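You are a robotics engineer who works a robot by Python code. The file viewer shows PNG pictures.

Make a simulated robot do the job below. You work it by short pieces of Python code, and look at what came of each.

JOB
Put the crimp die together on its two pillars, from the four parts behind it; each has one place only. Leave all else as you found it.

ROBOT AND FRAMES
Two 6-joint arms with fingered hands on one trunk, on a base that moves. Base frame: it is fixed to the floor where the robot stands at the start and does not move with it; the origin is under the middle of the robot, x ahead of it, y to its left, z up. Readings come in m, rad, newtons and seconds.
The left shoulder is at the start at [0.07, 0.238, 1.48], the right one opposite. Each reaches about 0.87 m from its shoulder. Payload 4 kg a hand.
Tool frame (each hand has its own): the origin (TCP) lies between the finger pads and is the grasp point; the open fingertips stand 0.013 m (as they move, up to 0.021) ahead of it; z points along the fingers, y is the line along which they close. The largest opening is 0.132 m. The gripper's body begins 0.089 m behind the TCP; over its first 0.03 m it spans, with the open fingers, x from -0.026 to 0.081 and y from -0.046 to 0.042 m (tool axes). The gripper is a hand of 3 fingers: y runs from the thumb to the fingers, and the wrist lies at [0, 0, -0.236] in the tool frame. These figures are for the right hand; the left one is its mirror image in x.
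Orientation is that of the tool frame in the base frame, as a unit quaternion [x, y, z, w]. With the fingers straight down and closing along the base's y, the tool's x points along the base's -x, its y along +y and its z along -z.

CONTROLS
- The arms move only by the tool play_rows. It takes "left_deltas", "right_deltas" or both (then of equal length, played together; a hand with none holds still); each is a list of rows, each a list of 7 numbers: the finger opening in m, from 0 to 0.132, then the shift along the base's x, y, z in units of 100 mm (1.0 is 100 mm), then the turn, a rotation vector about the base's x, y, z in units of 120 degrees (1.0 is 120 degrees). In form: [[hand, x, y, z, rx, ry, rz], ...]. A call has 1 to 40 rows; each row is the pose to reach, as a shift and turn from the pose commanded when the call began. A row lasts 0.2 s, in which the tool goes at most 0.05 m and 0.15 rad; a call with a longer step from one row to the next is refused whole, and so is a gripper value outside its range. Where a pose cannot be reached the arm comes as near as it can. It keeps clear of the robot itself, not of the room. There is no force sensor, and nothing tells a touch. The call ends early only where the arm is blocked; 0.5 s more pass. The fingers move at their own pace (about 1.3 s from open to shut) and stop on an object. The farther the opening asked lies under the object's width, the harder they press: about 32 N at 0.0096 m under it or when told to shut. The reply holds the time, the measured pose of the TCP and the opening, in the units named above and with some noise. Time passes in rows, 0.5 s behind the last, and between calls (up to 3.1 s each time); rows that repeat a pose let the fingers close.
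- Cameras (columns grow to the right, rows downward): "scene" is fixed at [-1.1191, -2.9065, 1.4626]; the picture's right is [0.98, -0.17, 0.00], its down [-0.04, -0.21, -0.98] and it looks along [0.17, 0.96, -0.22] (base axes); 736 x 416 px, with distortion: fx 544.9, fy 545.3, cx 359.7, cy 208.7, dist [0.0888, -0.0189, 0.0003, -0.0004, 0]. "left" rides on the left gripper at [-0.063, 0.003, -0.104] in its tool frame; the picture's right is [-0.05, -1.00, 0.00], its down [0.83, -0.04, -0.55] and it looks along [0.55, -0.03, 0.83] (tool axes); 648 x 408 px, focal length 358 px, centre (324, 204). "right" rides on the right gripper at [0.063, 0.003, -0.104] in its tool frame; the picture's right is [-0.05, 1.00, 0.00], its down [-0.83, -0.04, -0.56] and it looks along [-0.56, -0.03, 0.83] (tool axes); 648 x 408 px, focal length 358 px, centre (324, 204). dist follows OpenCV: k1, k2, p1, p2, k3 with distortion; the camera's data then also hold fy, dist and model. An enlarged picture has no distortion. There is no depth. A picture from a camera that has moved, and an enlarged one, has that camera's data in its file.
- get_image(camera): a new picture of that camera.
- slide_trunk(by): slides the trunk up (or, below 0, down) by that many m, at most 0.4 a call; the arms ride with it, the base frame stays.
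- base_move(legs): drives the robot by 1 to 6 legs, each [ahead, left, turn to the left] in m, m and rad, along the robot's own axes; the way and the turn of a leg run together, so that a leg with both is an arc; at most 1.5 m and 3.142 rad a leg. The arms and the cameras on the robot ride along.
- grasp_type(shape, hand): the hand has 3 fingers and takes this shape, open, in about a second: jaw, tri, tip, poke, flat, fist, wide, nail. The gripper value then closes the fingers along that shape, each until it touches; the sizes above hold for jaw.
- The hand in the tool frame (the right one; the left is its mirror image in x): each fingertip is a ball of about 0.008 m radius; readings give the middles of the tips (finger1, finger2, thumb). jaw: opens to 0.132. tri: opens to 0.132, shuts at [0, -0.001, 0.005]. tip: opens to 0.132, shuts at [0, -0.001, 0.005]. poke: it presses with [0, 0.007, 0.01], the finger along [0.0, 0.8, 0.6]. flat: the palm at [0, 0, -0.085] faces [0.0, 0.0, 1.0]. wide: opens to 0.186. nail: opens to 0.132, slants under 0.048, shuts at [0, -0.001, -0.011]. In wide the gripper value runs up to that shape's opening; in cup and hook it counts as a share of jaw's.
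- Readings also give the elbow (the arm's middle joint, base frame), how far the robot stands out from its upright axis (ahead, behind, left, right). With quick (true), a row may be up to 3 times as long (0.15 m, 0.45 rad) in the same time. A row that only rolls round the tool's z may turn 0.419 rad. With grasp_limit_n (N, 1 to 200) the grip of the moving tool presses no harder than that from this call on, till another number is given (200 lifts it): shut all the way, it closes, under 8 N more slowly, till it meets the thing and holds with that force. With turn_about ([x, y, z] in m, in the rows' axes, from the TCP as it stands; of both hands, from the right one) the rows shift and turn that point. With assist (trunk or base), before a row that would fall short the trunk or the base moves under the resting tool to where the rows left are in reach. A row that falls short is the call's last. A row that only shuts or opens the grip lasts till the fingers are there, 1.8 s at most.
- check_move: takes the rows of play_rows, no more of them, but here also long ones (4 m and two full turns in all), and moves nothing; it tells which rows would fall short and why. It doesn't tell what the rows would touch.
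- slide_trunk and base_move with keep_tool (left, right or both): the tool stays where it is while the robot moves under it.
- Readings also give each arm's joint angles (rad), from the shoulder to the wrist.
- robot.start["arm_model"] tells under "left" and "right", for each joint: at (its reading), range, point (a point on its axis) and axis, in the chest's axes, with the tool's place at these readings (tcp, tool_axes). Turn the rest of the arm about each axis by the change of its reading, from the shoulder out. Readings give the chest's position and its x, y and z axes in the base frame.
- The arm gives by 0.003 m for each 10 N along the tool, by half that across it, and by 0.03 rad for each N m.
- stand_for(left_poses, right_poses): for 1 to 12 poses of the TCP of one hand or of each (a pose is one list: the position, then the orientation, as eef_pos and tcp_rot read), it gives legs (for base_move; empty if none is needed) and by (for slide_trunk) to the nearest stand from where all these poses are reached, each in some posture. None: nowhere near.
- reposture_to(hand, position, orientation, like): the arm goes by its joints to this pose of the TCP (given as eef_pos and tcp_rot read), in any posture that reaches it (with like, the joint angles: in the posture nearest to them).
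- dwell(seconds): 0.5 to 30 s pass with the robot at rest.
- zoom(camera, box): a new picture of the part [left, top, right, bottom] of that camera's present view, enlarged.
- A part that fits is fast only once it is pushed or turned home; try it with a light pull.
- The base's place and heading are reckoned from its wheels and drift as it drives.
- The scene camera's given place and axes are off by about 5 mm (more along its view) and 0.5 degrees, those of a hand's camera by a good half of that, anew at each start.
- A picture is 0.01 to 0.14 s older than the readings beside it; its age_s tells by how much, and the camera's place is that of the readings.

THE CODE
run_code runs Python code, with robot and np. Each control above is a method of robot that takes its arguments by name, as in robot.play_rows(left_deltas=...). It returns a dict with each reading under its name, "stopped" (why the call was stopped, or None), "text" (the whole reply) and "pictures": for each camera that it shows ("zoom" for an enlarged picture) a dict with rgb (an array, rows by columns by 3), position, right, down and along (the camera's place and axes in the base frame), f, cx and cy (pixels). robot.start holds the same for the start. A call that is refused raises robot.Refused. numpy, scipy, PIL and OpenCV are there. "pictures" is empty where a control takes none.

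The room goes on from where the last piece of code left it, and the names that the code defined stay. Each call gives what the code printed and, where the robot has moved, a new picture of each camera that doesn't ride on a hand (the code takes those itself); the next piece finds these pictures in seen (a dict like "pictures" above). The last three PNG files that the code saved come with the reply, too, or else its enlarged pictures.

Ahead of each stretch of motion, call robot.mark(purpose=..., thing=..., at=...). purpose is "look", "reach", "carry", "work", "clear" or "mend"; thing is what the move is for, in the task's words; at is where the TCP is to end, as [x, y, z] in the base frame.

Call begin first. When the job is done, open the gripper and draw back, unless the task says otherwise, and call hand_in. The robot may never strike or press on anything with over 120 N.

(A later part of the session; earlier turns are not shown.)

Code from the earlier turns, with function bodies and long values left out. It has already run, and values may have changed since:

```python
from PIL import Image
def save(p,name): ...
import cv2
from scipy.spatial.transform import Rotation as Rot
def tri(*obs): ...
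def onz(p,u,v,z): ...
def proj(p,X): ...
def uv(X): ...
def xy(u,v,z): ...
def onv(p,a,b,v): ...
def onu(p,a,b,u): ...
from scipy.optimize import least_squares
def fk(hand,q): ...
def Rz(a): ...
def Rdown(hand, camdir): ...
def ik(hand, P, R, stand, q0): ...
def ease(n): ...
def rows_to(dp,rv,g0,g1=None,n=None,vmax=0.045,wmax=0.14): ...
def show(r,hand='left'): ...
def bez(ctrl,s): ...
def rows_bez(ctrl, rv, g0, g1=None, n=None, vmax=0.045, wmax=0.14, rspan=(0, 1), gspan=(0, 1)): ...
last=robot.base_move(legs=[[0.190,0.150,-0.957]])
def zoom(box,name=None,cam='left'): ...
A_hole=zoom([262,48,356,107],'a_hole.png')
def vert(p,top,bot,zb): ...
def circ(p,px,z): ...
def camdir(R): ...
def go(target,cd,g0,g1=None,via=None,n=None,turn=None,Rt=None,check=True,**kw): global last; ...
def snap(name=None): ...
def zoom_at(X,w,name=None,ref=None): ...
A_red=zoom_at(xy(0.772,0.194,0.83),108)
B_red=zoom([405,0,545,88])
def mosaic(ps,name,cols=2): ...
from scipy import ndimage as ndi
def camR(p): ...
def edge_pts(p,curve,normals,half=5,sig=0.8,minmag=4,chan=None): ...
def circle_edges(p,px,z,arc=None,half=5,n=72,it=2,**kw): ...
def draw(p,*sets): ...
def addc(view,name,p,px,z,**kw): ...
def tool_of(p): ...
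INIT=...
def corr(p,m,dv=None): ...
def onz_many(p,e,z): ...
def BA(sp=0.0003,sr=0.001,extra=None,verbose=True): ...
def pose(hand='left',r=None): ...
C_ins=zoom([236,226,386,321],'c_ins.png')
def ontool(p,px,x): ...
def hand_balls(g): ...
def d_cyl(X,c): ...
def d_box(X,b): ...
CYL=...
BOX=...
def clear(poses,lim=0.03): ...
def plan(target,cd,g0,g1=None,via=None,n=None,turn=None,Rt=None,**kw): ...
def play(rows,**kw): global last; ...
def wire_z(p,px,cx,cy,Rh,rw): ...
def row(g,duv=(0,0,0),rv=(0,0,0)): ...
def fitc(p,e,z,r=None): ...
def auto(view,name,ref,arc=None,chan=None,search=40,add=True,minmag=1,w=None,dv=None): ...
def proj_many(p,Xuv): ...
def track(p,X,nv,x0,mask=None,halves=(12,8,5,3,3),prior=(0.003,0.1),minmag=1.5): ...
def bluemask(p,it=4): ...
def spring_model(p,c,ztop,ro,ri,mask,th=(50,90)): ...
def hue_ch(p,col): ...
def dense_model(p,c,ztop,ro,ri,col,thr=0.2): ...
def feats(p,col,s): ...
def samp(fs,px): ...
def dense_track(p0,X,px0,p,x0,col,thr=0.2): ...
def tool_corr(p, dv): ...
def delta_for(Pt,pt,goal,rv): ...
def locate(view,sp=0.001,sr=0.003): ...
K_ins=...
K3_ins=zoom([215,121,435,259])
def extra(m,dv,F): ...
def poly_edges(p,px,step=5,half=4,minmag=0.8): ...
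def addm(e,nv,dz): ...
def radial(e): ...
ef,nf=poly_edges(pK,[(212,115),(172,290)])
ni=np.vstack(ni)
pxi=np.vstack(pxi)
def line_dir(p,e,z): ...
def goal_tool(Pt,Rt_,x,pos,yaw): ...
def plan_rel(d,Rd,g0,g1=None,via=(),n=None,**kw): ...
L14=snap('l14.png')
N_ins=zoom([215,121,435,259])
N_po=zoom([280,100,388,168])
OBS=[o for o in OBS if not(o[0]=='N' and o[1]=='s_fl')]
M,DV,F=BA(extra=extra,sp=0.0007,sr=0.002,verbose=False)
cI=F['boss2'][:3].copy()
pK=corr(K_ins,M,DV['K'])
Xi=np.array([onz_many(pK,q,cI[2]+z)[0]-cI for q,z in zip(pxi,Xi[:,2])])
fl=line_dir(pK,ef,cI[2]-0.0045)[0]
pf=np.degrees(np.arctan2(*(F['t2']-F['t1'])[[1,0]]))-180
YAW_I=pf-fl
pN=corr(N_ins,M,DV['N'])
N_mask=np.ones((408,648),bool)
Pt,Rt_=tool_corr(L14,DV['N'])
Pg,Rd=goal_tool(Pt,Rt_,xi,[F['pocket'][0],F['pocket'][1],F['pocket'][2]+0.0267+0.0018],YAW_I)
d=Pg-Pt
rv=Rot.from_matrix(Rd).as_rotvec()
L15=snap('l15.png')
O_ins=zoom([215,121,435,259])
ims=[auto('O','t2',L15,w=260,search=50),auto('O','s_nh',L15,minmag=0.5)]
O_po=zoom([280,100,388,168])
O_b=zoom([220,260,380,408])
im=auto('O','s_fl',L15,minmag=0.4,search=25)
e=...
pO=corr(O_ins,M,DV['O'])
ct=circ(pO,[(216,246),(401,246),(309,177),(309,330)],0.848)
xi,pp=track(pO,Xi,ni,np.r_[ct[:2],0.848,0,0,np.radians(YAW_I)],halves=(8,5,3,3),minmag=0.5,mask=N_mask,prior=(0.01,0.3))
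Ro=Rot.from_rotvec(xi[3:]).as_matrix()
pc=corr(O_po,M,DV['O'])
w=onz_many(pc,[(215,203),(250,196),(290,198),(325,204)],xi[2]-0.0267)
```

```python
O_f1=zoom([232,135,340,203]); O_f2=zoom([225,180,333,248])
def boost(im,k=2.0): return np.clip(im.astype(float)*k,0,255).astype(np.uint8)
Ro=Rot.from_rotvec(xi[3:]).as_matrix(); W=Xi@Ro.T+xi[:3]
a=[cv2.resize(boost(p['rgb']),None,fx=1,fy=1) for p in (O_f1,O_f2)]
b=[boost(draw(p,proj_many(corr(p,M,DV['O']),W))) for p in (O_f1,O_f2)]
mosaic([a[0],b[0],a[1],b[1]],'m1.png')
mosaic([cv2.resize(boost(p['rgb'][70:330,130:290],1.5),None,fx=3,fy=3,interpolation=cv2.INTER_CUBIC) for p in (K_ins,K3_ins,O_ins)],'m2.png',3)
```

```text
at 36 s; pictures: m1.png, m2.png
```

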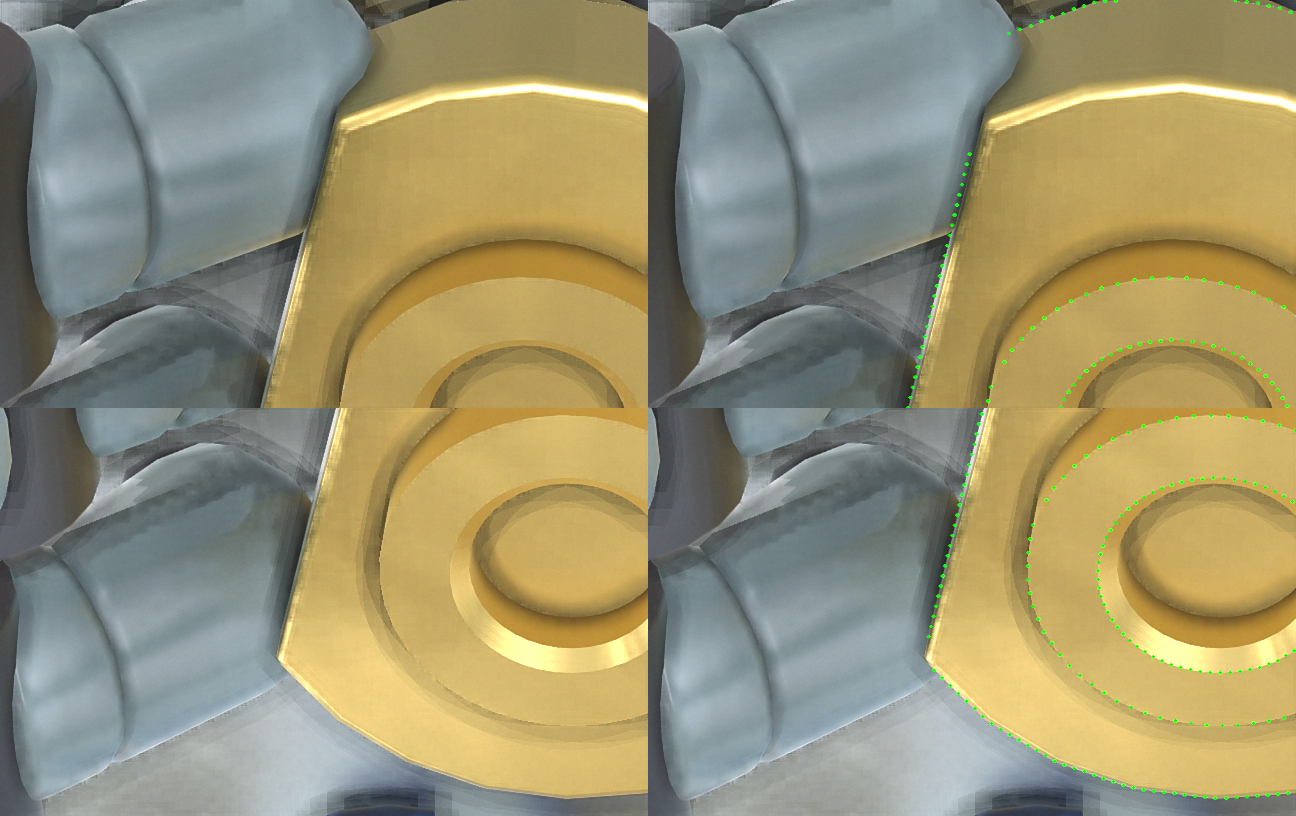

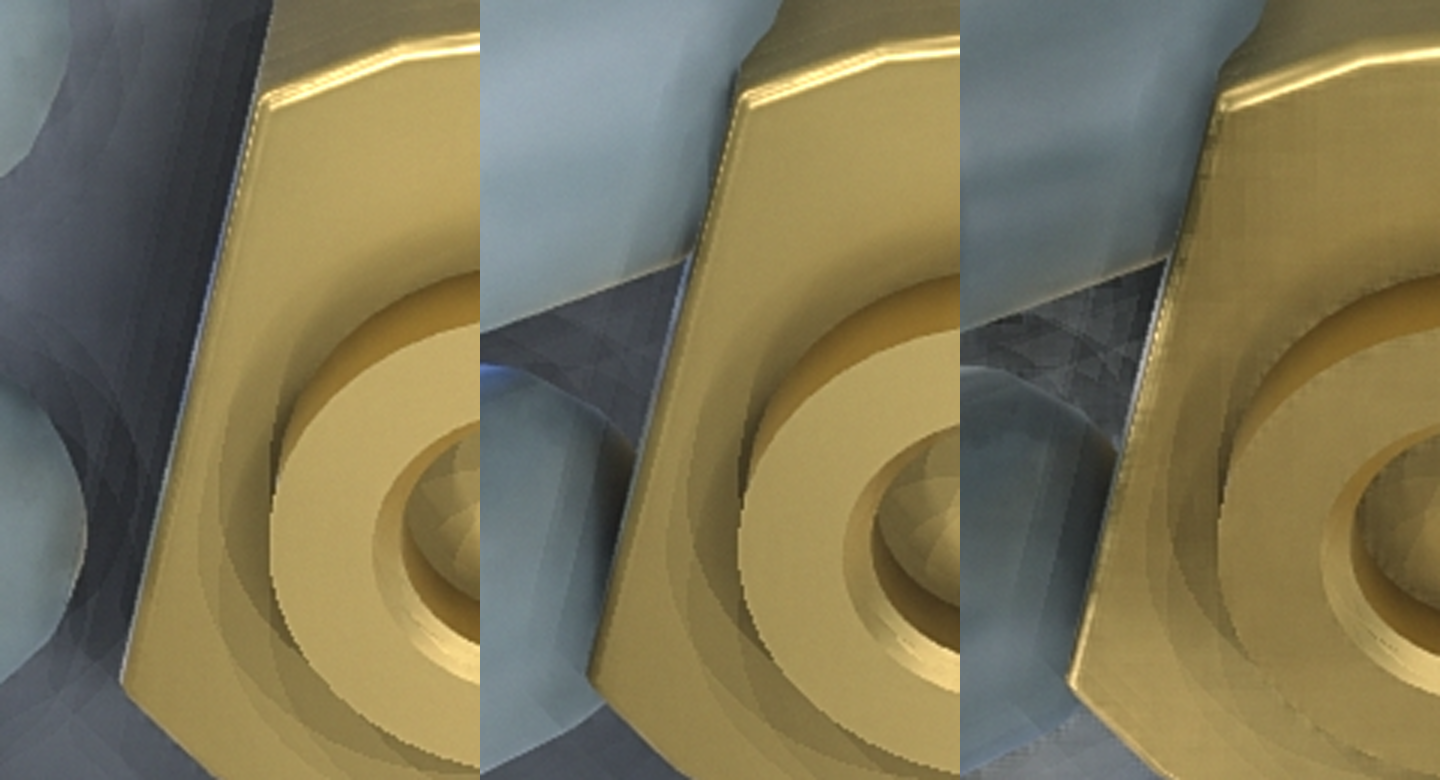

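```python
z=xi[2]-0.0045
a=onz_many(corr(O_f1,M,DV['O']),[(335,122)],z)[0]; b=onz_many(corr(O_f2,M,DV['O']),[(277.5,249)],z)[0]
print('flat now',np.degrees(np.arctan2(*(b-a)[[1,0]])),'wanted',pf,'mid',(a+b)/2-xi[:3])
a,b=onz_many(pK,[(255/3+130,97/3+70),(121/3+130,683/3+70)],cI[2]-0.0045); print('flat K',np.degrees(np.arctan2(*(b-a)[[1,0]])))
m2=N_mask.copy(); m2[90:300,160:222]=False; m2[230:275,460:]=False
x2,pp=track(pO,Xi,ni,np.r_[xi[:3],0,0,np.radians(YAW_I)],halves=(3,2,2),minmag=0.5,mask=m2,prior=(0.01,0.3))
Ro=Rot.from_rotvec(x2[3:]).as_matrix(); print('boss',x2[:3],'err rot deg',np.degrees(Rot.from_matrix(Ro@Rz(np.radians(-YAW_I))).as_rotvec()),'spigot foot',x2[:3]+Ro@[0,0,-0.0267],'pocket',F['pocket'])
print(tool_corr(L15,DV['O'])[0])
```

```text
flat now -88.6807178008916 wanted -89.50491780505537 mid [-0.0144 -0.0003 -0.0045]
flat K -41.72125792067323
matched 242 of 302 median px 0.21496912088625722
boss [0.6053 0.1205 0.8486] err rot deg [-0.27    0.0735 -0.4658] spigot foot [0.6053 0.1204 0.8219] pocket [0.6058 0.1208 0.8196 0.0163]
[0.6058 0.1231 0.8435]
at 36 s; pictures: none, as the robot has not moved
```

```python
rv=(0.004,0,-0.005)
robot.mark(purpose='carry',thing='brass die insert',at=list(xy(0.6063,0.1234,0.8325)))
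play([row(0,(0.0005,0.0003,-z),rv) for z in (0.0005,0.002,0.004,0.007,0.0095,0.011)])
L16=snap('l16.png'); P_ins=zoom([215,121,435,259])
ims=[auto('P','s_nh',L16,minmag=0.5),auto('P','s_fl',L16,minmag=0.4,search=25),auto('P','t2',L16,w=330,search=50)]
locate('P'); pO=corr(P_ins,M,DV['P']); ct=circ(pO,[(216,246),(401,246),(309,177),(309,330)],0.8376)
x2,pp=track(pO,Xi,ni,np.r_[ct[:2],0.8376,0,0,np.radians(YAW_I)],halves=(8,5,3,2),minmag=0.5,mask=m2,prior=(0.01,0.3))
Ro=Rot.from_rotvec(x2[3:]).as_matrix(); print('boss',x2[:3],'err rot deg',np.degrees(Rot.from_matrix(Ro@Rz(np.radians(-YAW_I))).as_rotvec()),'spigot foot',x2[:3]+Ro@[0,0,-0.0267],'pocket',F['pocket'],'tool',tool_corr(L16,DV['P'])[0])
mosaic(ims+[draw(P_ins,pp)],'m1.png')
```

```text
t 37.4 stopped None uvz [0.6061 0.1221 0.8366] (read [0.6071 0.1232 0.8362] ) c 104.05 tool z [-0.0081 -0.0235 -0.9997] grip 0.0299 tips [[-0.0121, 0.0185, 0.0049], [0.0119, 0.023, 0.0048], [0.0001, -0.0237, 0.0032]] q [-0.22, 0.016, 0.0, 1.606, 0.038, -1.381, -2.302] chest z 1.4801
P s_nh shift (-5, np.int64(28)) 70 [0.5754 0.1491 0.005 ]
P s_fl shift (-2, np.int64(19)) 61 [0.6367 0.0891 0.005 ]
P t2 shift (-9, np.int64(27)) 71 [0.6058 0.1754 0.0077]
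P view correction [ 0.6758  1.1073 -0.9166 -0.0973  1.9675 -3.1094] cost 11.4
matched 242 of 302 median px 0.21739468079592775
boss [0.6055 0.1205 0.8408] err rot deg [ 0.0159 -0.2542 -0.1527] spigot foot [0.6056 0.1205 0.8141] pocket [0.6058 0.1208 0.8196 0.0163] tool [0.606  0.1232 0.8357]
at 37 s; pictures: scene, l16.png, m1.png
```

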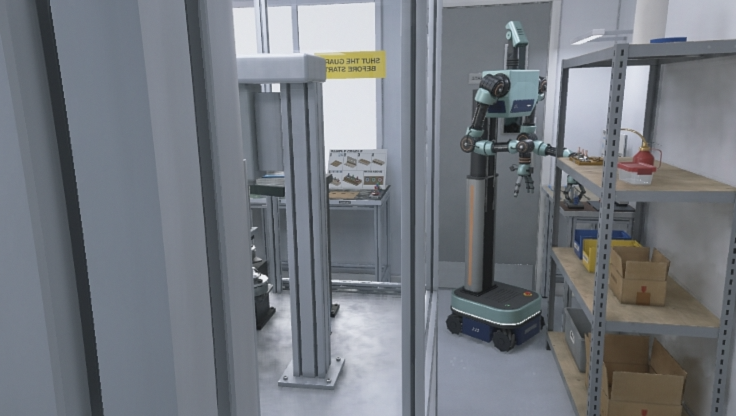

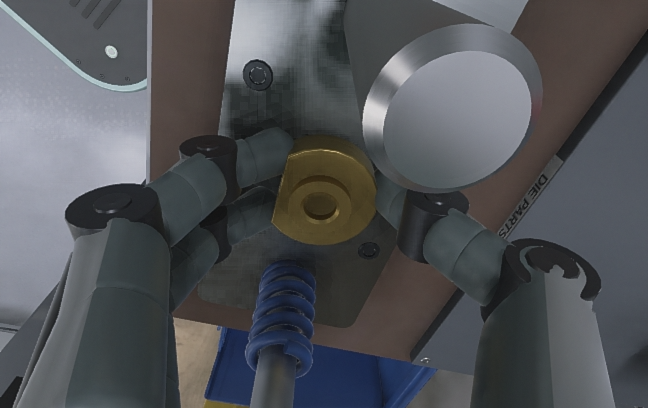

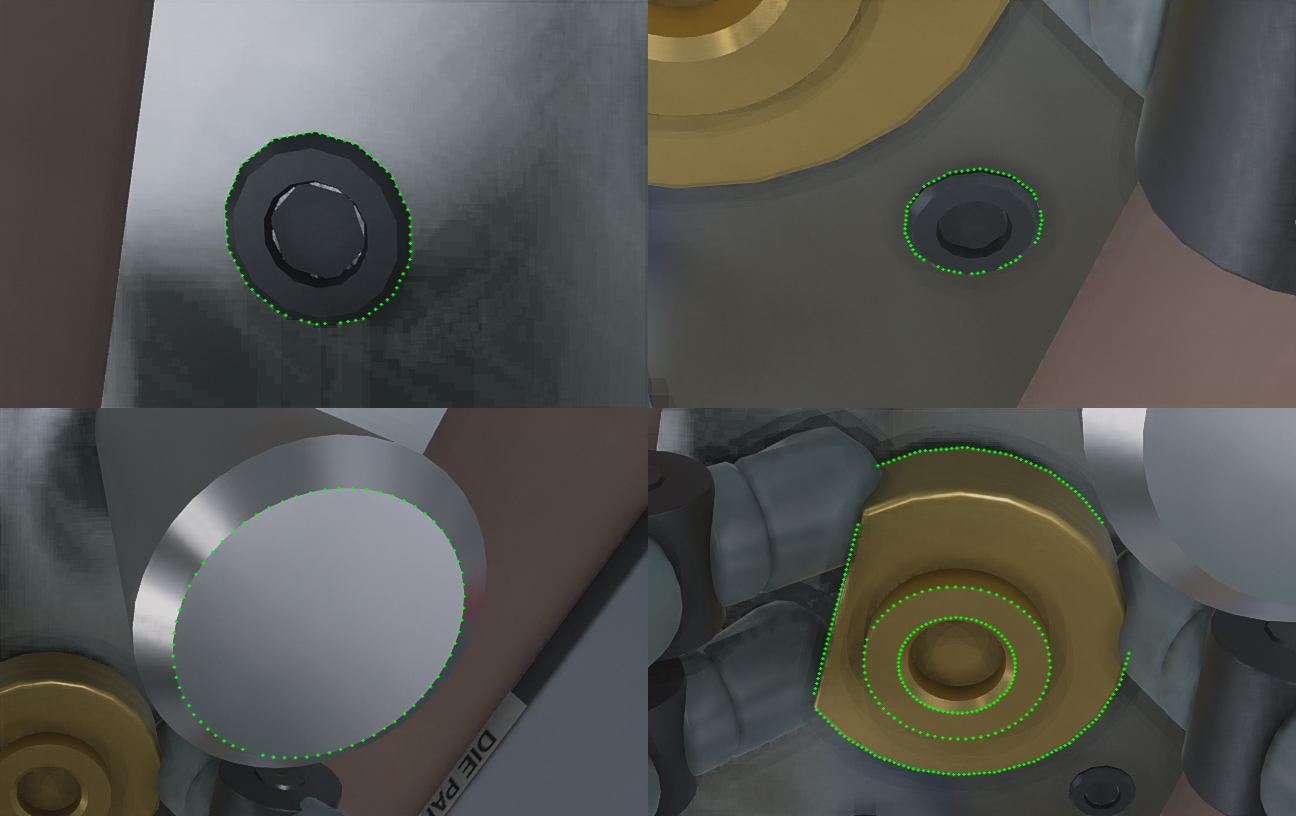

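```python
def meas_ins(view,z0,mask=m2):
    L=snap('l.png'); Z=zoom([215,121,435,259])
    ims=[auto(view,'s_nh',L,minmag=0.5),auto(view,'s_fl',L,minmag=0.4,search=30),auto(view,'t2',L,w=380,search=50)]
    locate(view); p=corr(Z,M,DV[view]); c=proj(p,xy(F['pocket'][0],F['pocket'][1],z0))
    x,pp=track(p,Xi,ni,np.r_[F['pocket'][:2],z0,0,0,np.radians(YAW_I)],halves=(12,8,5,3,2),minmag=0.5,mask=mask,prior=(0.01,0.3))
    Ro=Rot.from_rotvec(x[3:]).as_matrix(); print('boss',x[:3],'rot deg',np.degrees(Rot.from_matrix(Ro@Rz(np.radians(-YAW_I))).as_rotvec()),'flange gap mm',round(1000*(x[2]-0.0154-F['pocket'][2]),2),'tool',tool_corr(L,DV[view])[0])
    mosaic(ims+[draw(Z,pp)],'m1.png'); return L,x
robot.mark(purpose='work',thing='brass die insert',at=list(xy(0.6063,0.1234,0.831)))
play([row(0,(0,0,-z)) for z in (0.002,0.004)])
L17,x2=meas_ins('Q',0.839)
```

```text
t 38.1 stopped None uvz [0.6067 0.1216 0.8353] (read [0.6072 0.1232 0.836 ] ) c 104.12 tool z [-0.0067 -0.0216 -0.9997] grip 0.0302 tips [[-0.0121, 0.0185, 0.0049], [0.0119, 0.023, 0.0048], [0.0001, -0.0237, 0.0032]] q [-0.216, 0.017, 0.0, 1.599, 0.037, -1.377, -2.3] chest z 1.4792
Q s_nh shift (7, np.int64(35)) 70 [0.5761 0.149  0.005 ]
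Q s_fl shift (1, np.int64(15)) 54 [0.6367 0.0895 0.005 ]
Q t2 shift (-8, np.int64(37)) 51 [0.6061 0.1748 0.0078]
Q view correction [ 0.7525  1.8981 -1.1071 -5.7566  6.5453 -2.2088] cost 169.7
matched 241 of 302 median px 0.22761311180796584
boss [0.6057 0.12   0.8398] rot deg [ 0.1311 -0.1391  2.398 ] flange gap mm 4.78 tool [0.6062 0.1228 0.8346]
at 38 s; pictures: scene, l.png, m1.png
```

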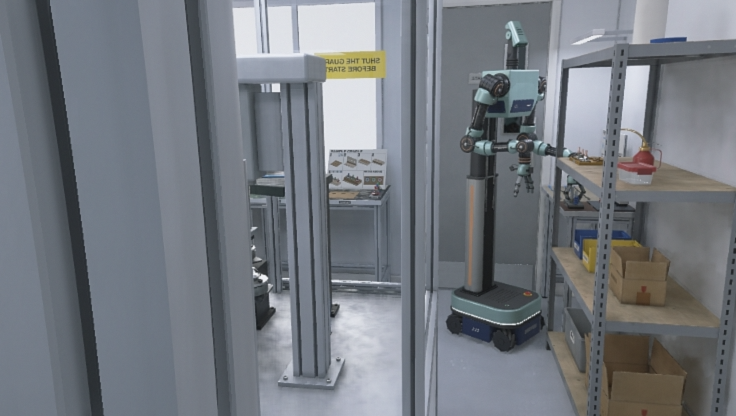

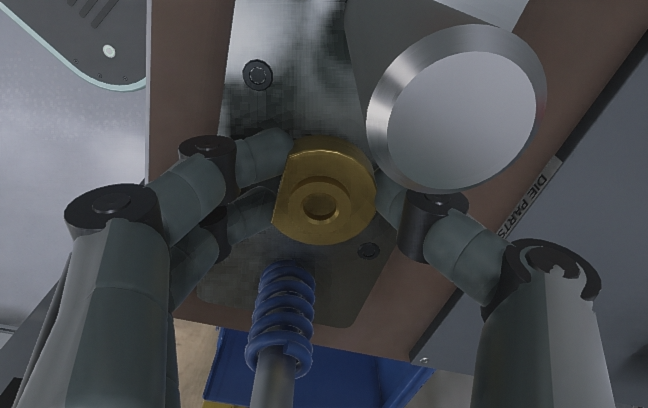

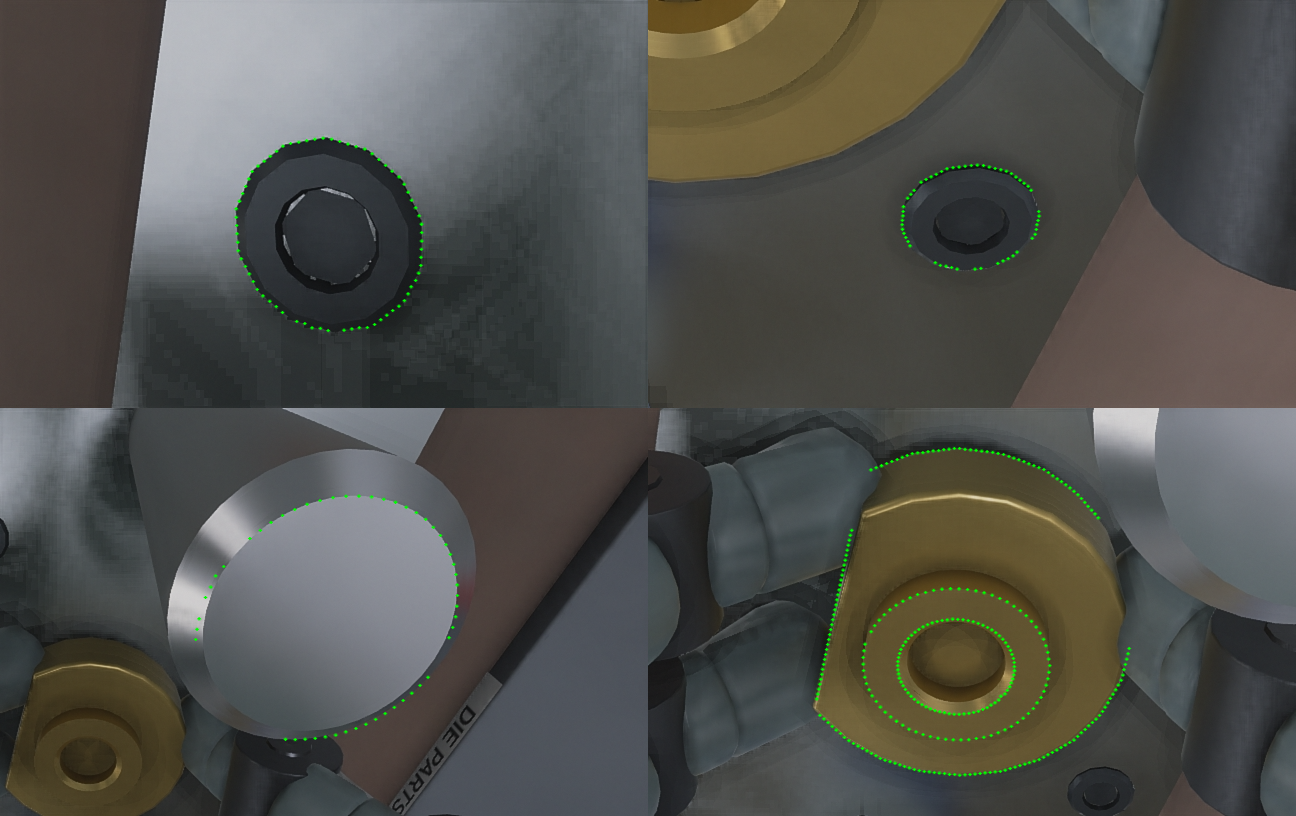

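```python
S2=zoom([552,178,602,214],None,'scene')
Image.fromarray(cv2.resize(S2['rgb'],None,fx=1.8,fy=1.8,interpolation=cv2.INTER_CUBIC)).save('s2.png')
Q1=zoom([232,110,340,178]); Q2=zoom([205,170,313,238]); Q3=zoom([345,160,453,228])
mosaic([boost(q['rgb']) for q in (Q1,Q2,Q3)],'m1.png'); print(last['text'])
```

```text
time: 38.1
left_eef_pos: [0.613, -0.0898, 0.836]
left_tcp_rot: [-0.671, 0.742, -0.002, -0.01]
left_grip_width: 0.0302
left_shape: jaw
left_fingertips: [[-0.0121, 0.0185, 0.0049], [0.0119, 0.023, 0.0048], [0.0001, -0.0237, 0.0032]]
left_joint angles: [-0.216, 0.017, 0.0, 1.599, 0.037, -1.377, -2.3]
left_elbow: [0.438, 0.1599, 1.1609]
right_eef_pos: [0.1926, -0.3258, 0.9393]
right_tcp_rot: [0.455, 0.891, 0.001, 0.0]
right_grip_width: 0.1319
right_shape: jaw
right_fingertips: [[0.0125, 0.0745, 0.0047], [-0.0123, 0.0743, 0.0048], [0.0, -0.0749, 0.0042]]
right_joint angles: [-0.429, 0.016, 0.0, 2.096, 0.016, -1.669, -1.562]
right_elbow: [0.0012, -0.0683, 1.1758]
left joints allow a turn about the tool's z of: [0.698, -5.236]
trunk travel left (down, up): [-0.925, 0.015]
robot x, y, heading: [0.2262, 0.042, -0.942]
stands out: [0.387, 0.269, 0.303, 0.327]
chest position: [0.2218, 0.0435, 1.4792]
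chest axes: [[0.5864, -0.81, 0.0011], [0.81, 0.5864, 0.0011], [-0.0015, 0.0002, 1.0]]
at 38 s; pictures: s2.png, m1.png
```

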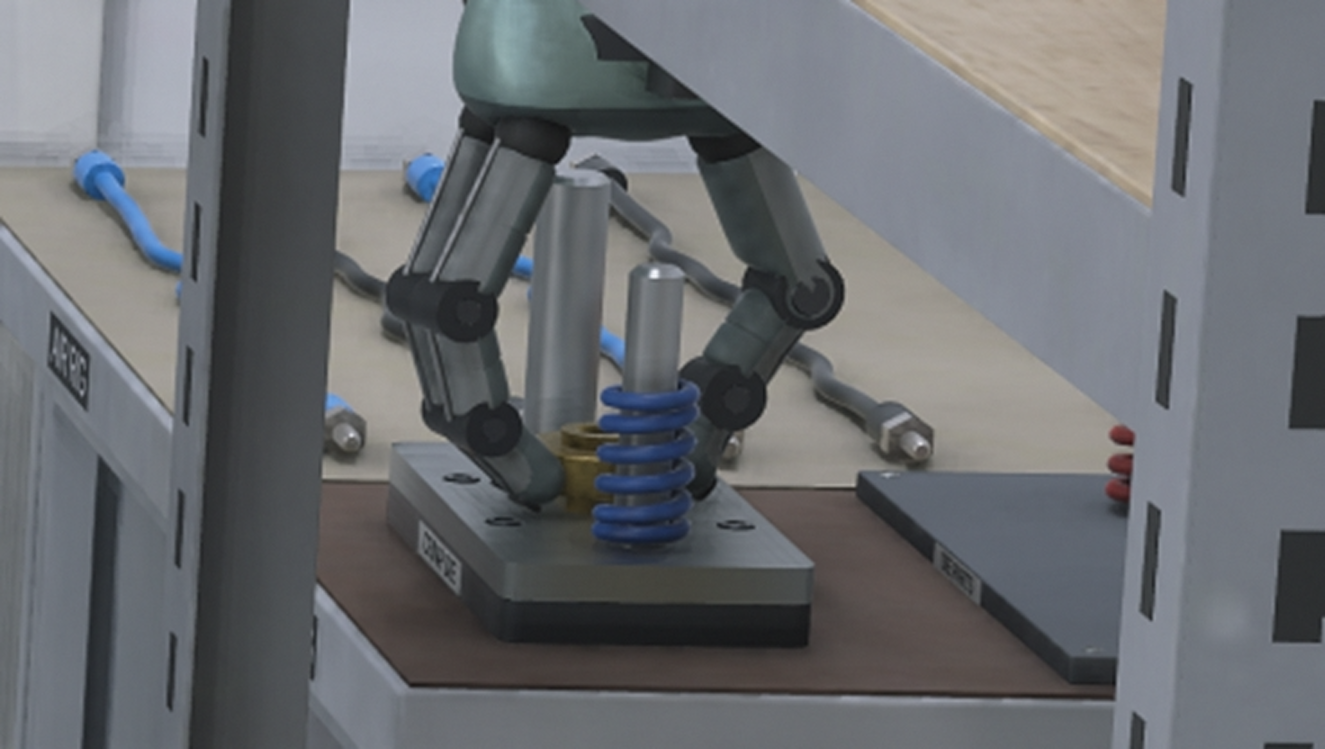

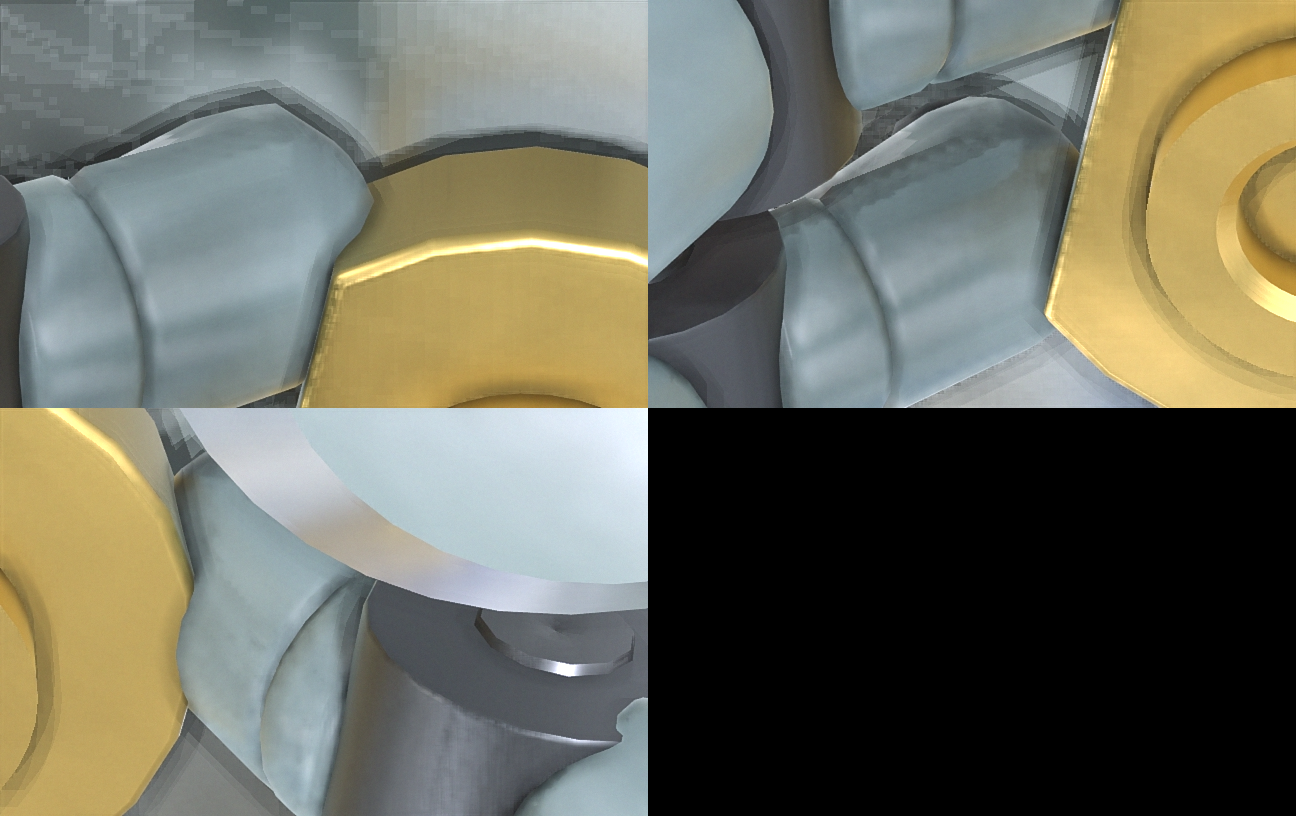

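```python
robot.mark(purpose='clear',thing='brass die insert',at=list(xy(0.6063,0.1234,0.8365)))
play([row(0,(0,0,0.008)),row(0.046,(0,0,0.008))])
L18=snap('l.png'); Z18=zoom([215,100,435,238])
S3=zoom([560,192,590,212],None,'scene'); Image.fromarray(cv2.resize(S3['rgb'],None,fx=1.8,fy=1.8,interpolation=cv2.INTER_CUBIC)).save('s2.png'); save(Z18,'m1.png')
```

```text
t 39.4 stopped None uvz [0.608  0.1226 0.8362] (read [0.6074 0.1245 0.8368] ) c 104.08 tool z [-0.01   -0.0219 -0.9997] grip 0.0476 tips [[-0.0122, 0.032, 0.0047], [0.0121, 0.0312, 0.0051], [-0.0001, -0.0319, 0.0041]] q [-0.222, 0.019, 0.0, 1.609, 0.044, -1.382, -2.302] chest z 1.4799
at 39 s; pictures: scene, l.png, s2.png, m1.png
```

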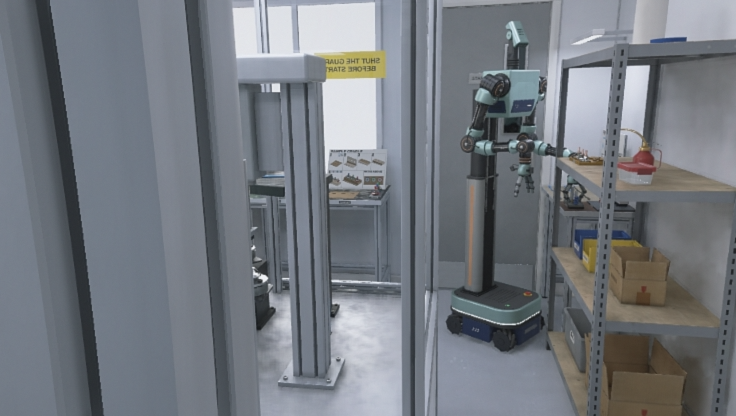

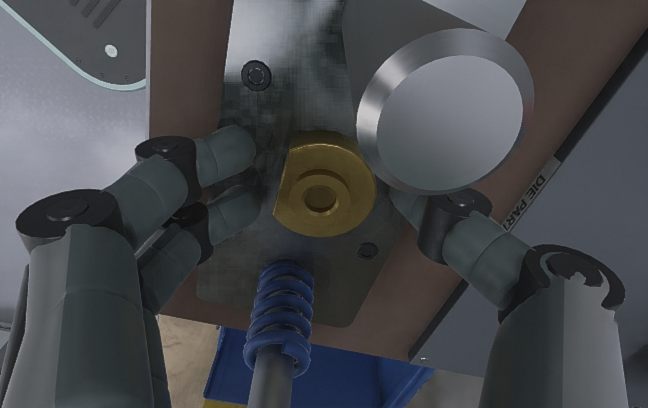

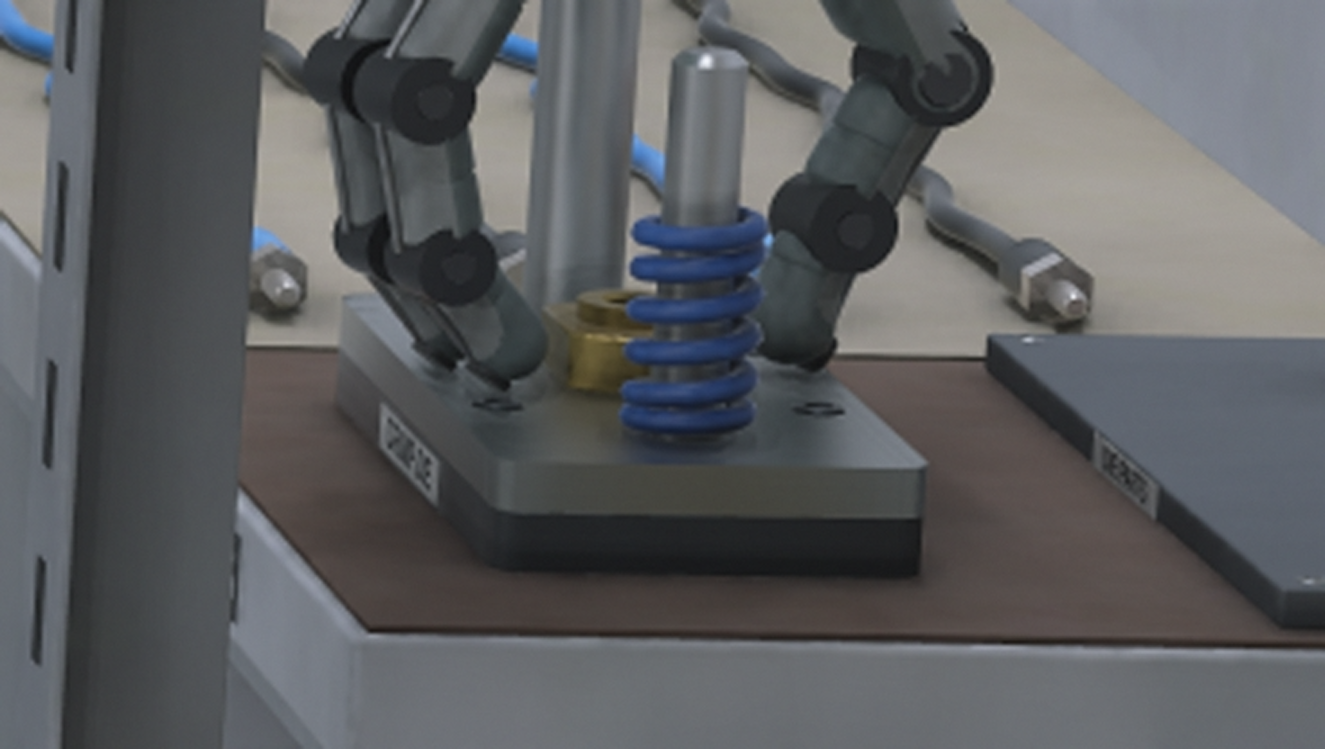

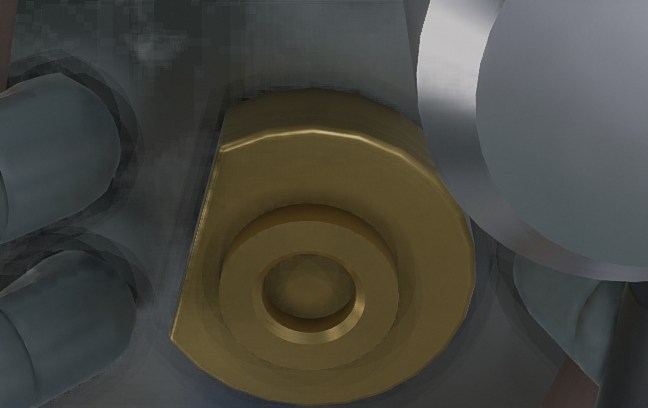

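```python
OBS=[o for o in OBS if o[0]!='Q']
ims=[auto('R','s_nh',L18,minmag=0.5),auto('R','s_fl',L18,minmag=0.4,search=30)]
locate('R'); ims.append(auto('R','t2',L18,w=330,search=20,dv=DV['R'])); locate('R')
Z18=zoom([215,112,435,250]); p=corr(Z18,M,DV['R']); m3=np.ones((408,648),bool); m3[:210,410:]=False
x2,pp=track(p,Xi,ni,np.r_[F['pocket'][:2],0.8355,0,0,np.radians(YAW_I)],halves=(8,5,3,2),minmag=0.5,mask=m3,prior=(0.01,0.3))
Ro=Rot.from_rotvec(x2[3:]).as_matrix(); print('boss',x2[:3],'rot deg',np.degrees(Rot.from_matrix(Ro@Rz(np.radians(-YAW_I))).as_rotvec()),'flange gap mm',round(1000*(x2[2]-0.0154-F['pocket'][2]),2),'tool',tool_corr(L18,DV['R'])[0])
mosaic(ims+[boost(draw(Z18,pp),1.5)],'m1.png')
```

```text
R s_nh shift (21, np.int64(31)) 72 [0.5768 0.1493 0.005 ]
R s_fl shift (13, np.int64(15)) 57 [0.6376 0.0897 0.005 ]
R view correction [-0.8842  1.4715  0.0987  1.0938 -0.7805 -1.9322] cost 9.5
R t2 shift (-1, np.int64(9)) 71 [0.6057 0.1764 0.0076]
R view correction [-0.6671  1.913  -0.4131 -3.2335  1.7379 -1.1933] cost 12.9
matched 291 of 302 median px 0.2334896919521414
boss [0.6061 0.1206 0.836 ] rot deg [ 0.0112 -0.1453  1.1436] flange gap mm 1.01 tool [0.6066 0.1237 0.836 ]
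at 39 s; pictures: m1.png
```

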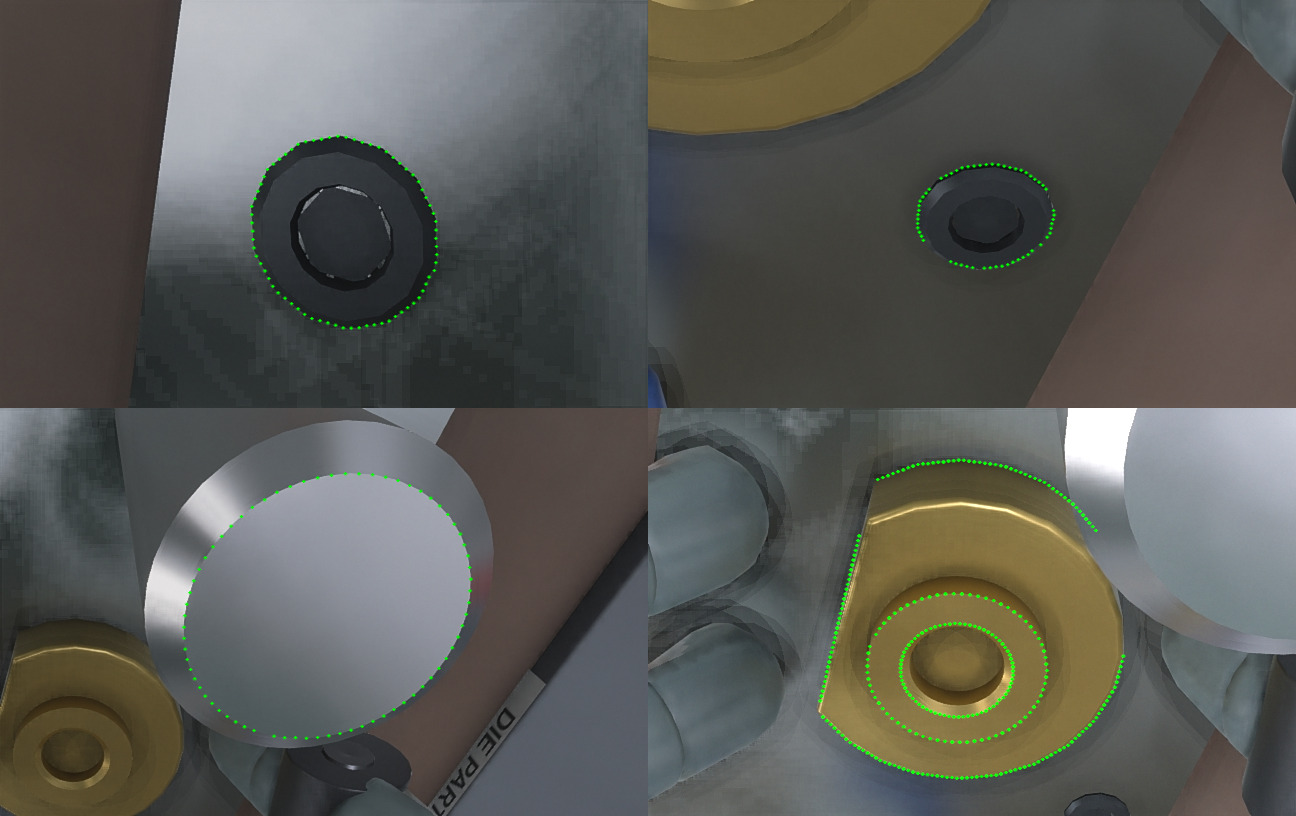

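```python
def fit_z(p,e,c,r,z0):
    s=least_squares(lambda z:np.linalg.norm(onz_many(p,e,z[0])[:,:2]-c[:2],axis=1)-r,[z0],x_scale=1e-3,loss='cauchy',f_scale=1e-4); return s.x[0],s.fun.std()
pa=corr(A_hole,M,DV['A']); e1,_=poly_edges(pa,[(197,190),(205,225),(230,262),(262,286),(300,299),(335,301),(375,292)],minmag=0.5,half=6)
print('floor A',fit_z(pa,e1,F['pocket'],F['pocket'][3],0.809))
ims=[boost(draw(A_hole,e1))]
for v in 'GH':
    p=[o[2] for o in OBS if o[0]==v and o[1]=='pocket'][0]; pc=corr(p,M,DV[v]); c=F['pocket']
    best=None
    a=np.linspace(-0.3,1.7,40)
    for z in np.arange(0.806,0.813,0.0001):
        cur=proj_many(pc,np.c_[c[0]+c[3]*np.cos(a),c[1]+c[3]*np.sin(a),np.full(40,z)])
        g=ndi.gaussian_gradient_magnitude(p['rgb'].astype(float).mean(2),1.0); sc=np.sqrt(samp([g],cur)).mean()
        if best is None or sc>best[0]: best=(sc,z,cur)
    print('floor',v,best[1]); ims.append(boost(draw(p,best[2])))
# flange bottom and spigot foot from the oblique tray view C, radius from side outlines
pC=corr(C_ins,M,DV['C']); e,_=poly_edges(pC,[(121,87),(165,61),(213,48),(268,45),(320,54),(362,71),(402,96),(432,135)],minmag=0.5)
e2,_=poly_edges(pC,[(172,38),(192,26),(232,15),(272,13),(310,18),(345,32),(378,56),(398,82)],minmag=0.5)
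for nm,ee,z0 in (('flange bottom',e,0.815),('spigot foot',e2,0.805)):
    s=least_squares(lambda x:np.linalg.norm(onz_many(pC,ee,x[0])[:,:2]-cI[:2],axis=1)-x[1],[z0,0.018],x_scale=1e-3); print(nm,'below boss top',cI[2]-s.x[0],'radius',s.x[1],s.fun.std())
ims.append(draw(C_ins,e,e2)); mosaic(ims,'m1.png'); print('tray rivet',F['r3'][2],'boss on tray',cI[2],'plate',F['pocket'][2])
```

```text
floor A (np.float64(0.8096987960477516), np.float64(0.0003206424334898847))
floor G 0.8093999999999997
floor H 0.8095999999999997
flange bottom below boss top 0.015447348516465231 radius 0.019815359219634922 5.8659244552900705e-05
spigot foot below boss top 0.025492827853357825 radius 0.016007951626659238 7.106019739263013e-05
tray rivet 0.8046983717068995 boss on tray 0.8314015220831751 plate 0.8196088524481434
at 39 s; pictures: m1.png
```

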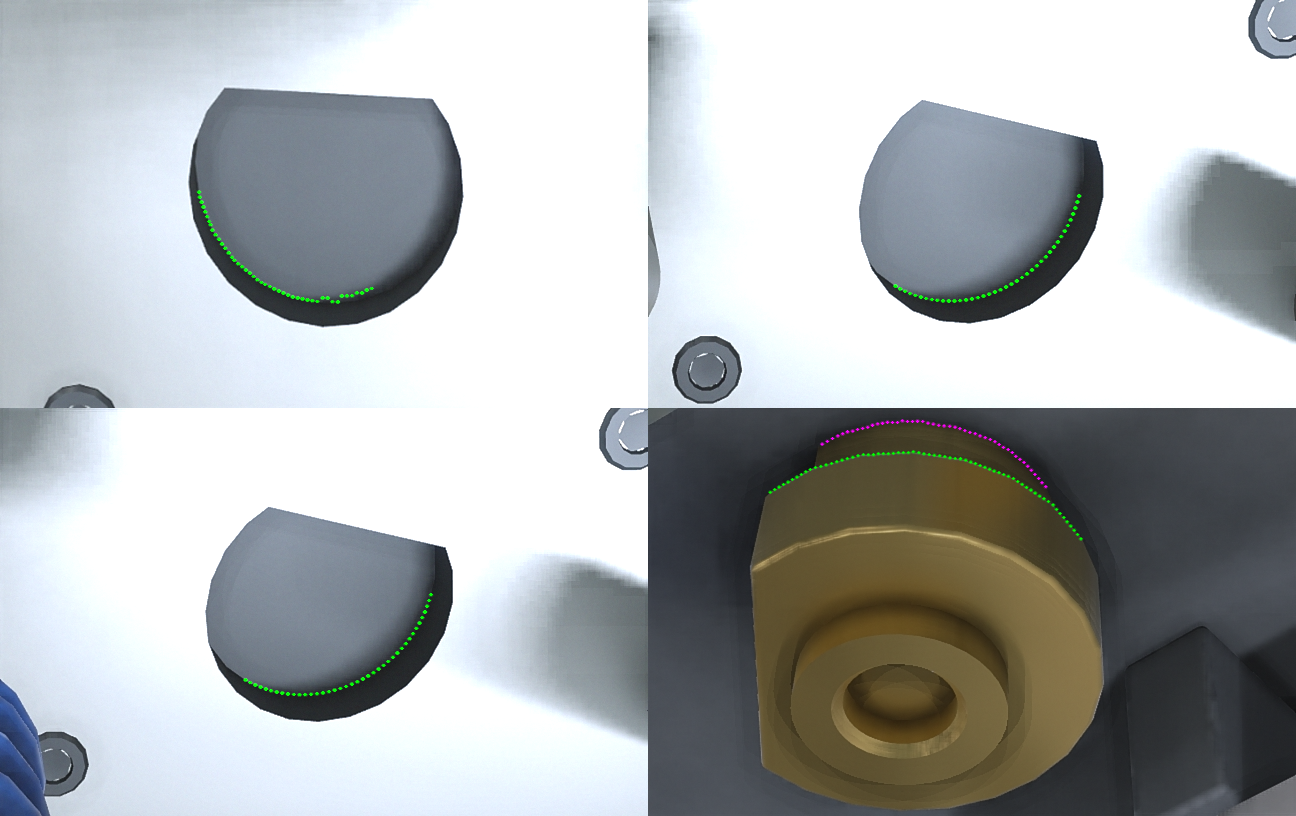

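```python
pb=corr(B_red,M,DV['B']); pa=corr(A_red,M,DV['A'])
eb,_=circle_edges(pb,[(478,175),(395,92),(258,215),(340,332),(300,120),(440,285)],0.846,arc=(200,150),minmag=1,half=6)
ea,_=circle_edges(pa,[(272,262),(394,262),(335,225),(333,303)],0.846,minmag=1,half=4)
for z in (0.843,0.845,0.847): print(z,fitc(pb,eb,z),fitc(pa,ea,z))
mosaic([draw(B_red,eb),draw(A_red,ea)],'m1.png')
CYL['insert']=[0.6058,0.1208,0.02,0.836]; CYL['red']=[0.771,0.193,0.0153,0.849]; BOX['die'][5]=0.8196
for cd in (95,104,115): print(cd,clear([(xy(0.772,0.193,0.842),Rdown('left',cd),0.046)]))
```

```text
0.843 [0.7711 0.195  0.01  ] [0.7724 0.195  0.01  ]
0.845 [0.7704 0.1945 0.0099] [0.7706 0.1946 0.0099]
0.847 [0.7696 0.1941 0.0098] [0.7689 0.1941 0.0099]
95 {'red': 9.2, 'plate': 4.7, 'tray': 23.0}
104 {'red': 9.2, 'plate': 5.8, 'tray': 23.0}
115 {'red': 9.1, 'plate': 9.9, 'tray': 23.0}
at 39 s; pictures: m1.png
```

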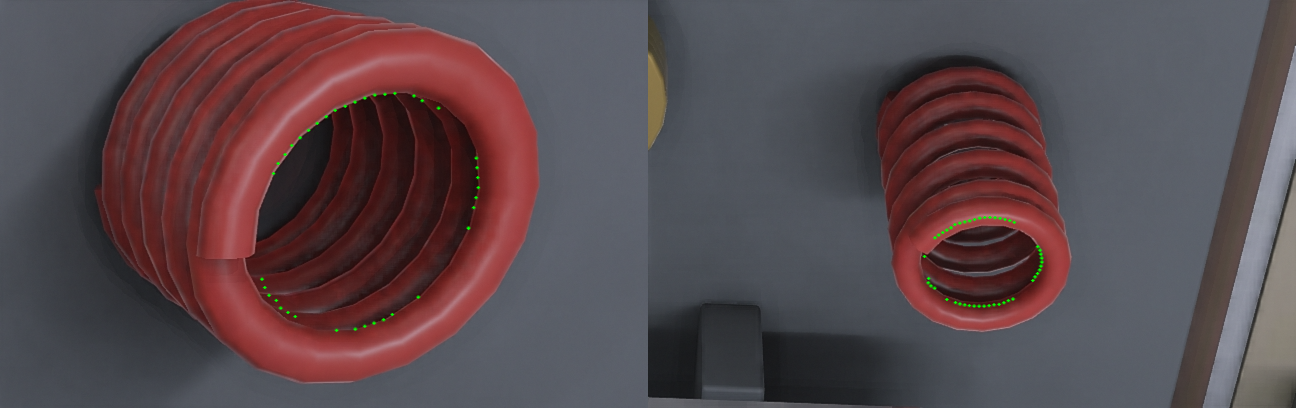

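```python
CYL['red']=[0.770,0.1945,0.0155,0.849]
rows=plan((0.771,0.195,0.841),110,0.046,0.046,via=[(0.607,0.123,0.875),(0.64,0.121,0.88),(0.74,0.125,0.895),(0.771,0.197,0.91),(0.771,0.195,0.89)],n=12)
```

```text
12 rows, clearance mm {'red': 8.9, 'thin': 20.2, 'thick': 23.7, 'blue': 17.8, 'insert': 2.6, 'plate': 8.9, 'tray': 22.0, 'die': 5.7} | every row is in reach
at 39 s; pictures: scene
```

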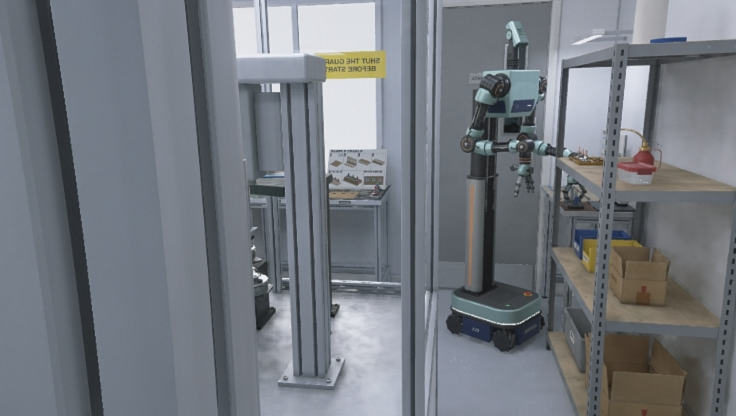

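```python
rows=plan((0.771,0.195,0.841),110,0.046,0.046,via=[(0.607,0.123,0.885),(0.612,0.121,0.89),(0.76,0.115,0.895),(0.771,0.197,0.91),(0.771,0.195,0.89)],n=13)
robot.mark(purpose='reach',thing='red spring',at=list(xy(0.771,0.195,0.841)))
play(rows)
L19=snap('l.png'); T_sp=zoom([222,112,432,244],'m1.png')
```

```text
13 rows, clearance mm {'red': 9.0, 'thin': 20.1, 'thick': 23.6, 'blue': 18.9, 'insert': 3.0, 'plate': 8.9, 'tray': 22.0, 'die': 5.6} | every row is in reach
t 42.4 stopped None uvz [0.77   0.1956 0.8406] (read [0.7685 0.1965 0.8409] ) c 109.97 tool z [-0.0078  0.0004 -1.    ] grip 0.0473 tips [[-0.0117, 0.0309, 0.005], [0.0121, 0.0312, 0.0051], [-0.0001, -0.0319, 0.0041]] q [0.112, 0.335, 0.0, 1.196, 0.344, -1.333, -2.32] chest z 1.4782
at 42 s; pictures: scene, l.png, m1.png
```

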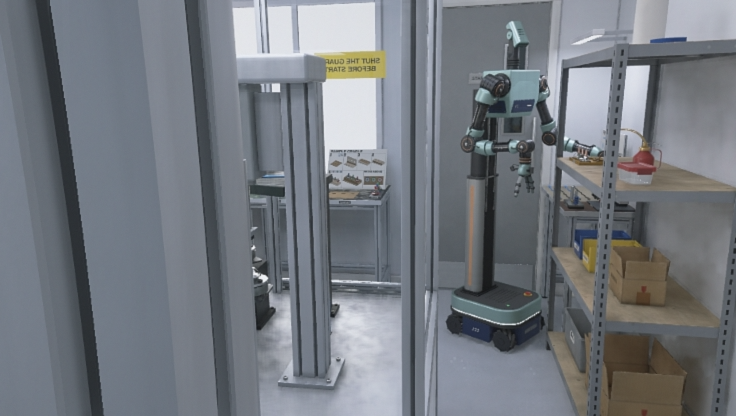

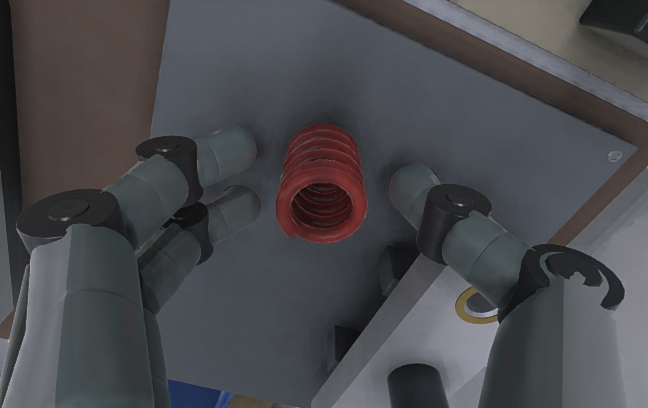

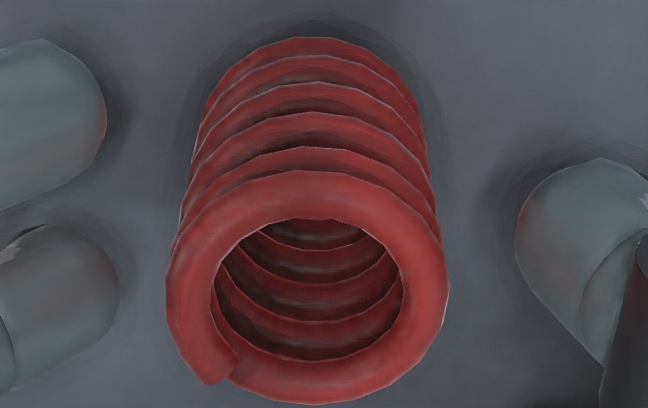

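```python
T_r2=zoom([540,120,648,188]); T_b2=zoom([430,270,538,338])
def hull_sides(p,col,thr=0.22):
    m=ndi.binary_opening(hue_ch(p,col)>thr,iterations=2); lab,n=ndi.label(m); m=lab==(1+np.argmax(ndi.sum(m,lab,range(1,n+1))))
    ys,xs=np.nonzero(m); return np.c_[xs+0.5,ys+0.5],m
def bearings(p,px):
    o=uv(p['position']); w=onz_many(p,px,0.83)[:,:2]-o[:2]; a=np.arctan2(w[:,1],w[:,0]); return o[:2],a.min(),a.max()
im=auto('T','b2',L19,chan=[1,0,-1],arc=(60,270),w=108)
mosaic([im,T_r2],'m2.png')
pT=corr(T_sp,M); B_=[bearings(corr(A_red,M,DV['A']),hull_sides(A_red,'red',0.3)[0]),bearings(pT,hull_sides(T_sp,'red')[0])]
def axis_from(B_):
    def f(x):
        r=[]
        for o,a0,a1 in B_:
            d=x[:2]-o; dist=np.linalg.norm(d); a=np.arctan2(d[1],d[0]); h=np.arcsin(x[2]/dist); r+=[(a-h-a0)*dist,(a+h-a1)*dist]
        return r
    s=least_squares(f,[0.77,0.195,0.015],x_scale=1e-3); return s.x,s.fun
ax,res=axis_from(B_); print(ax,res)
P,R=tool_of(L19); print('in tool',R.T@(xy(ax[0],ax[1],0.836)-P))
mosaic([np.uint8(hull_sides(A_red,'red',0.3)[1][...,None]*np.ones(3)*255),np.uint8(hull_sides(T_sp,'red')[1][...,None]*np.ones(3)*255)],'m1.png')
```

```text
T b2 shift (4, np.int64(9)) 35 [0.8467 0.178  0.012 ]
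[0.77   0.1941 0.0149] [-0.  0.  0. -0.]
in tool [0.0014 0.0005 0.0046]
at 42 s; pictures: m2.png, m1.png
```

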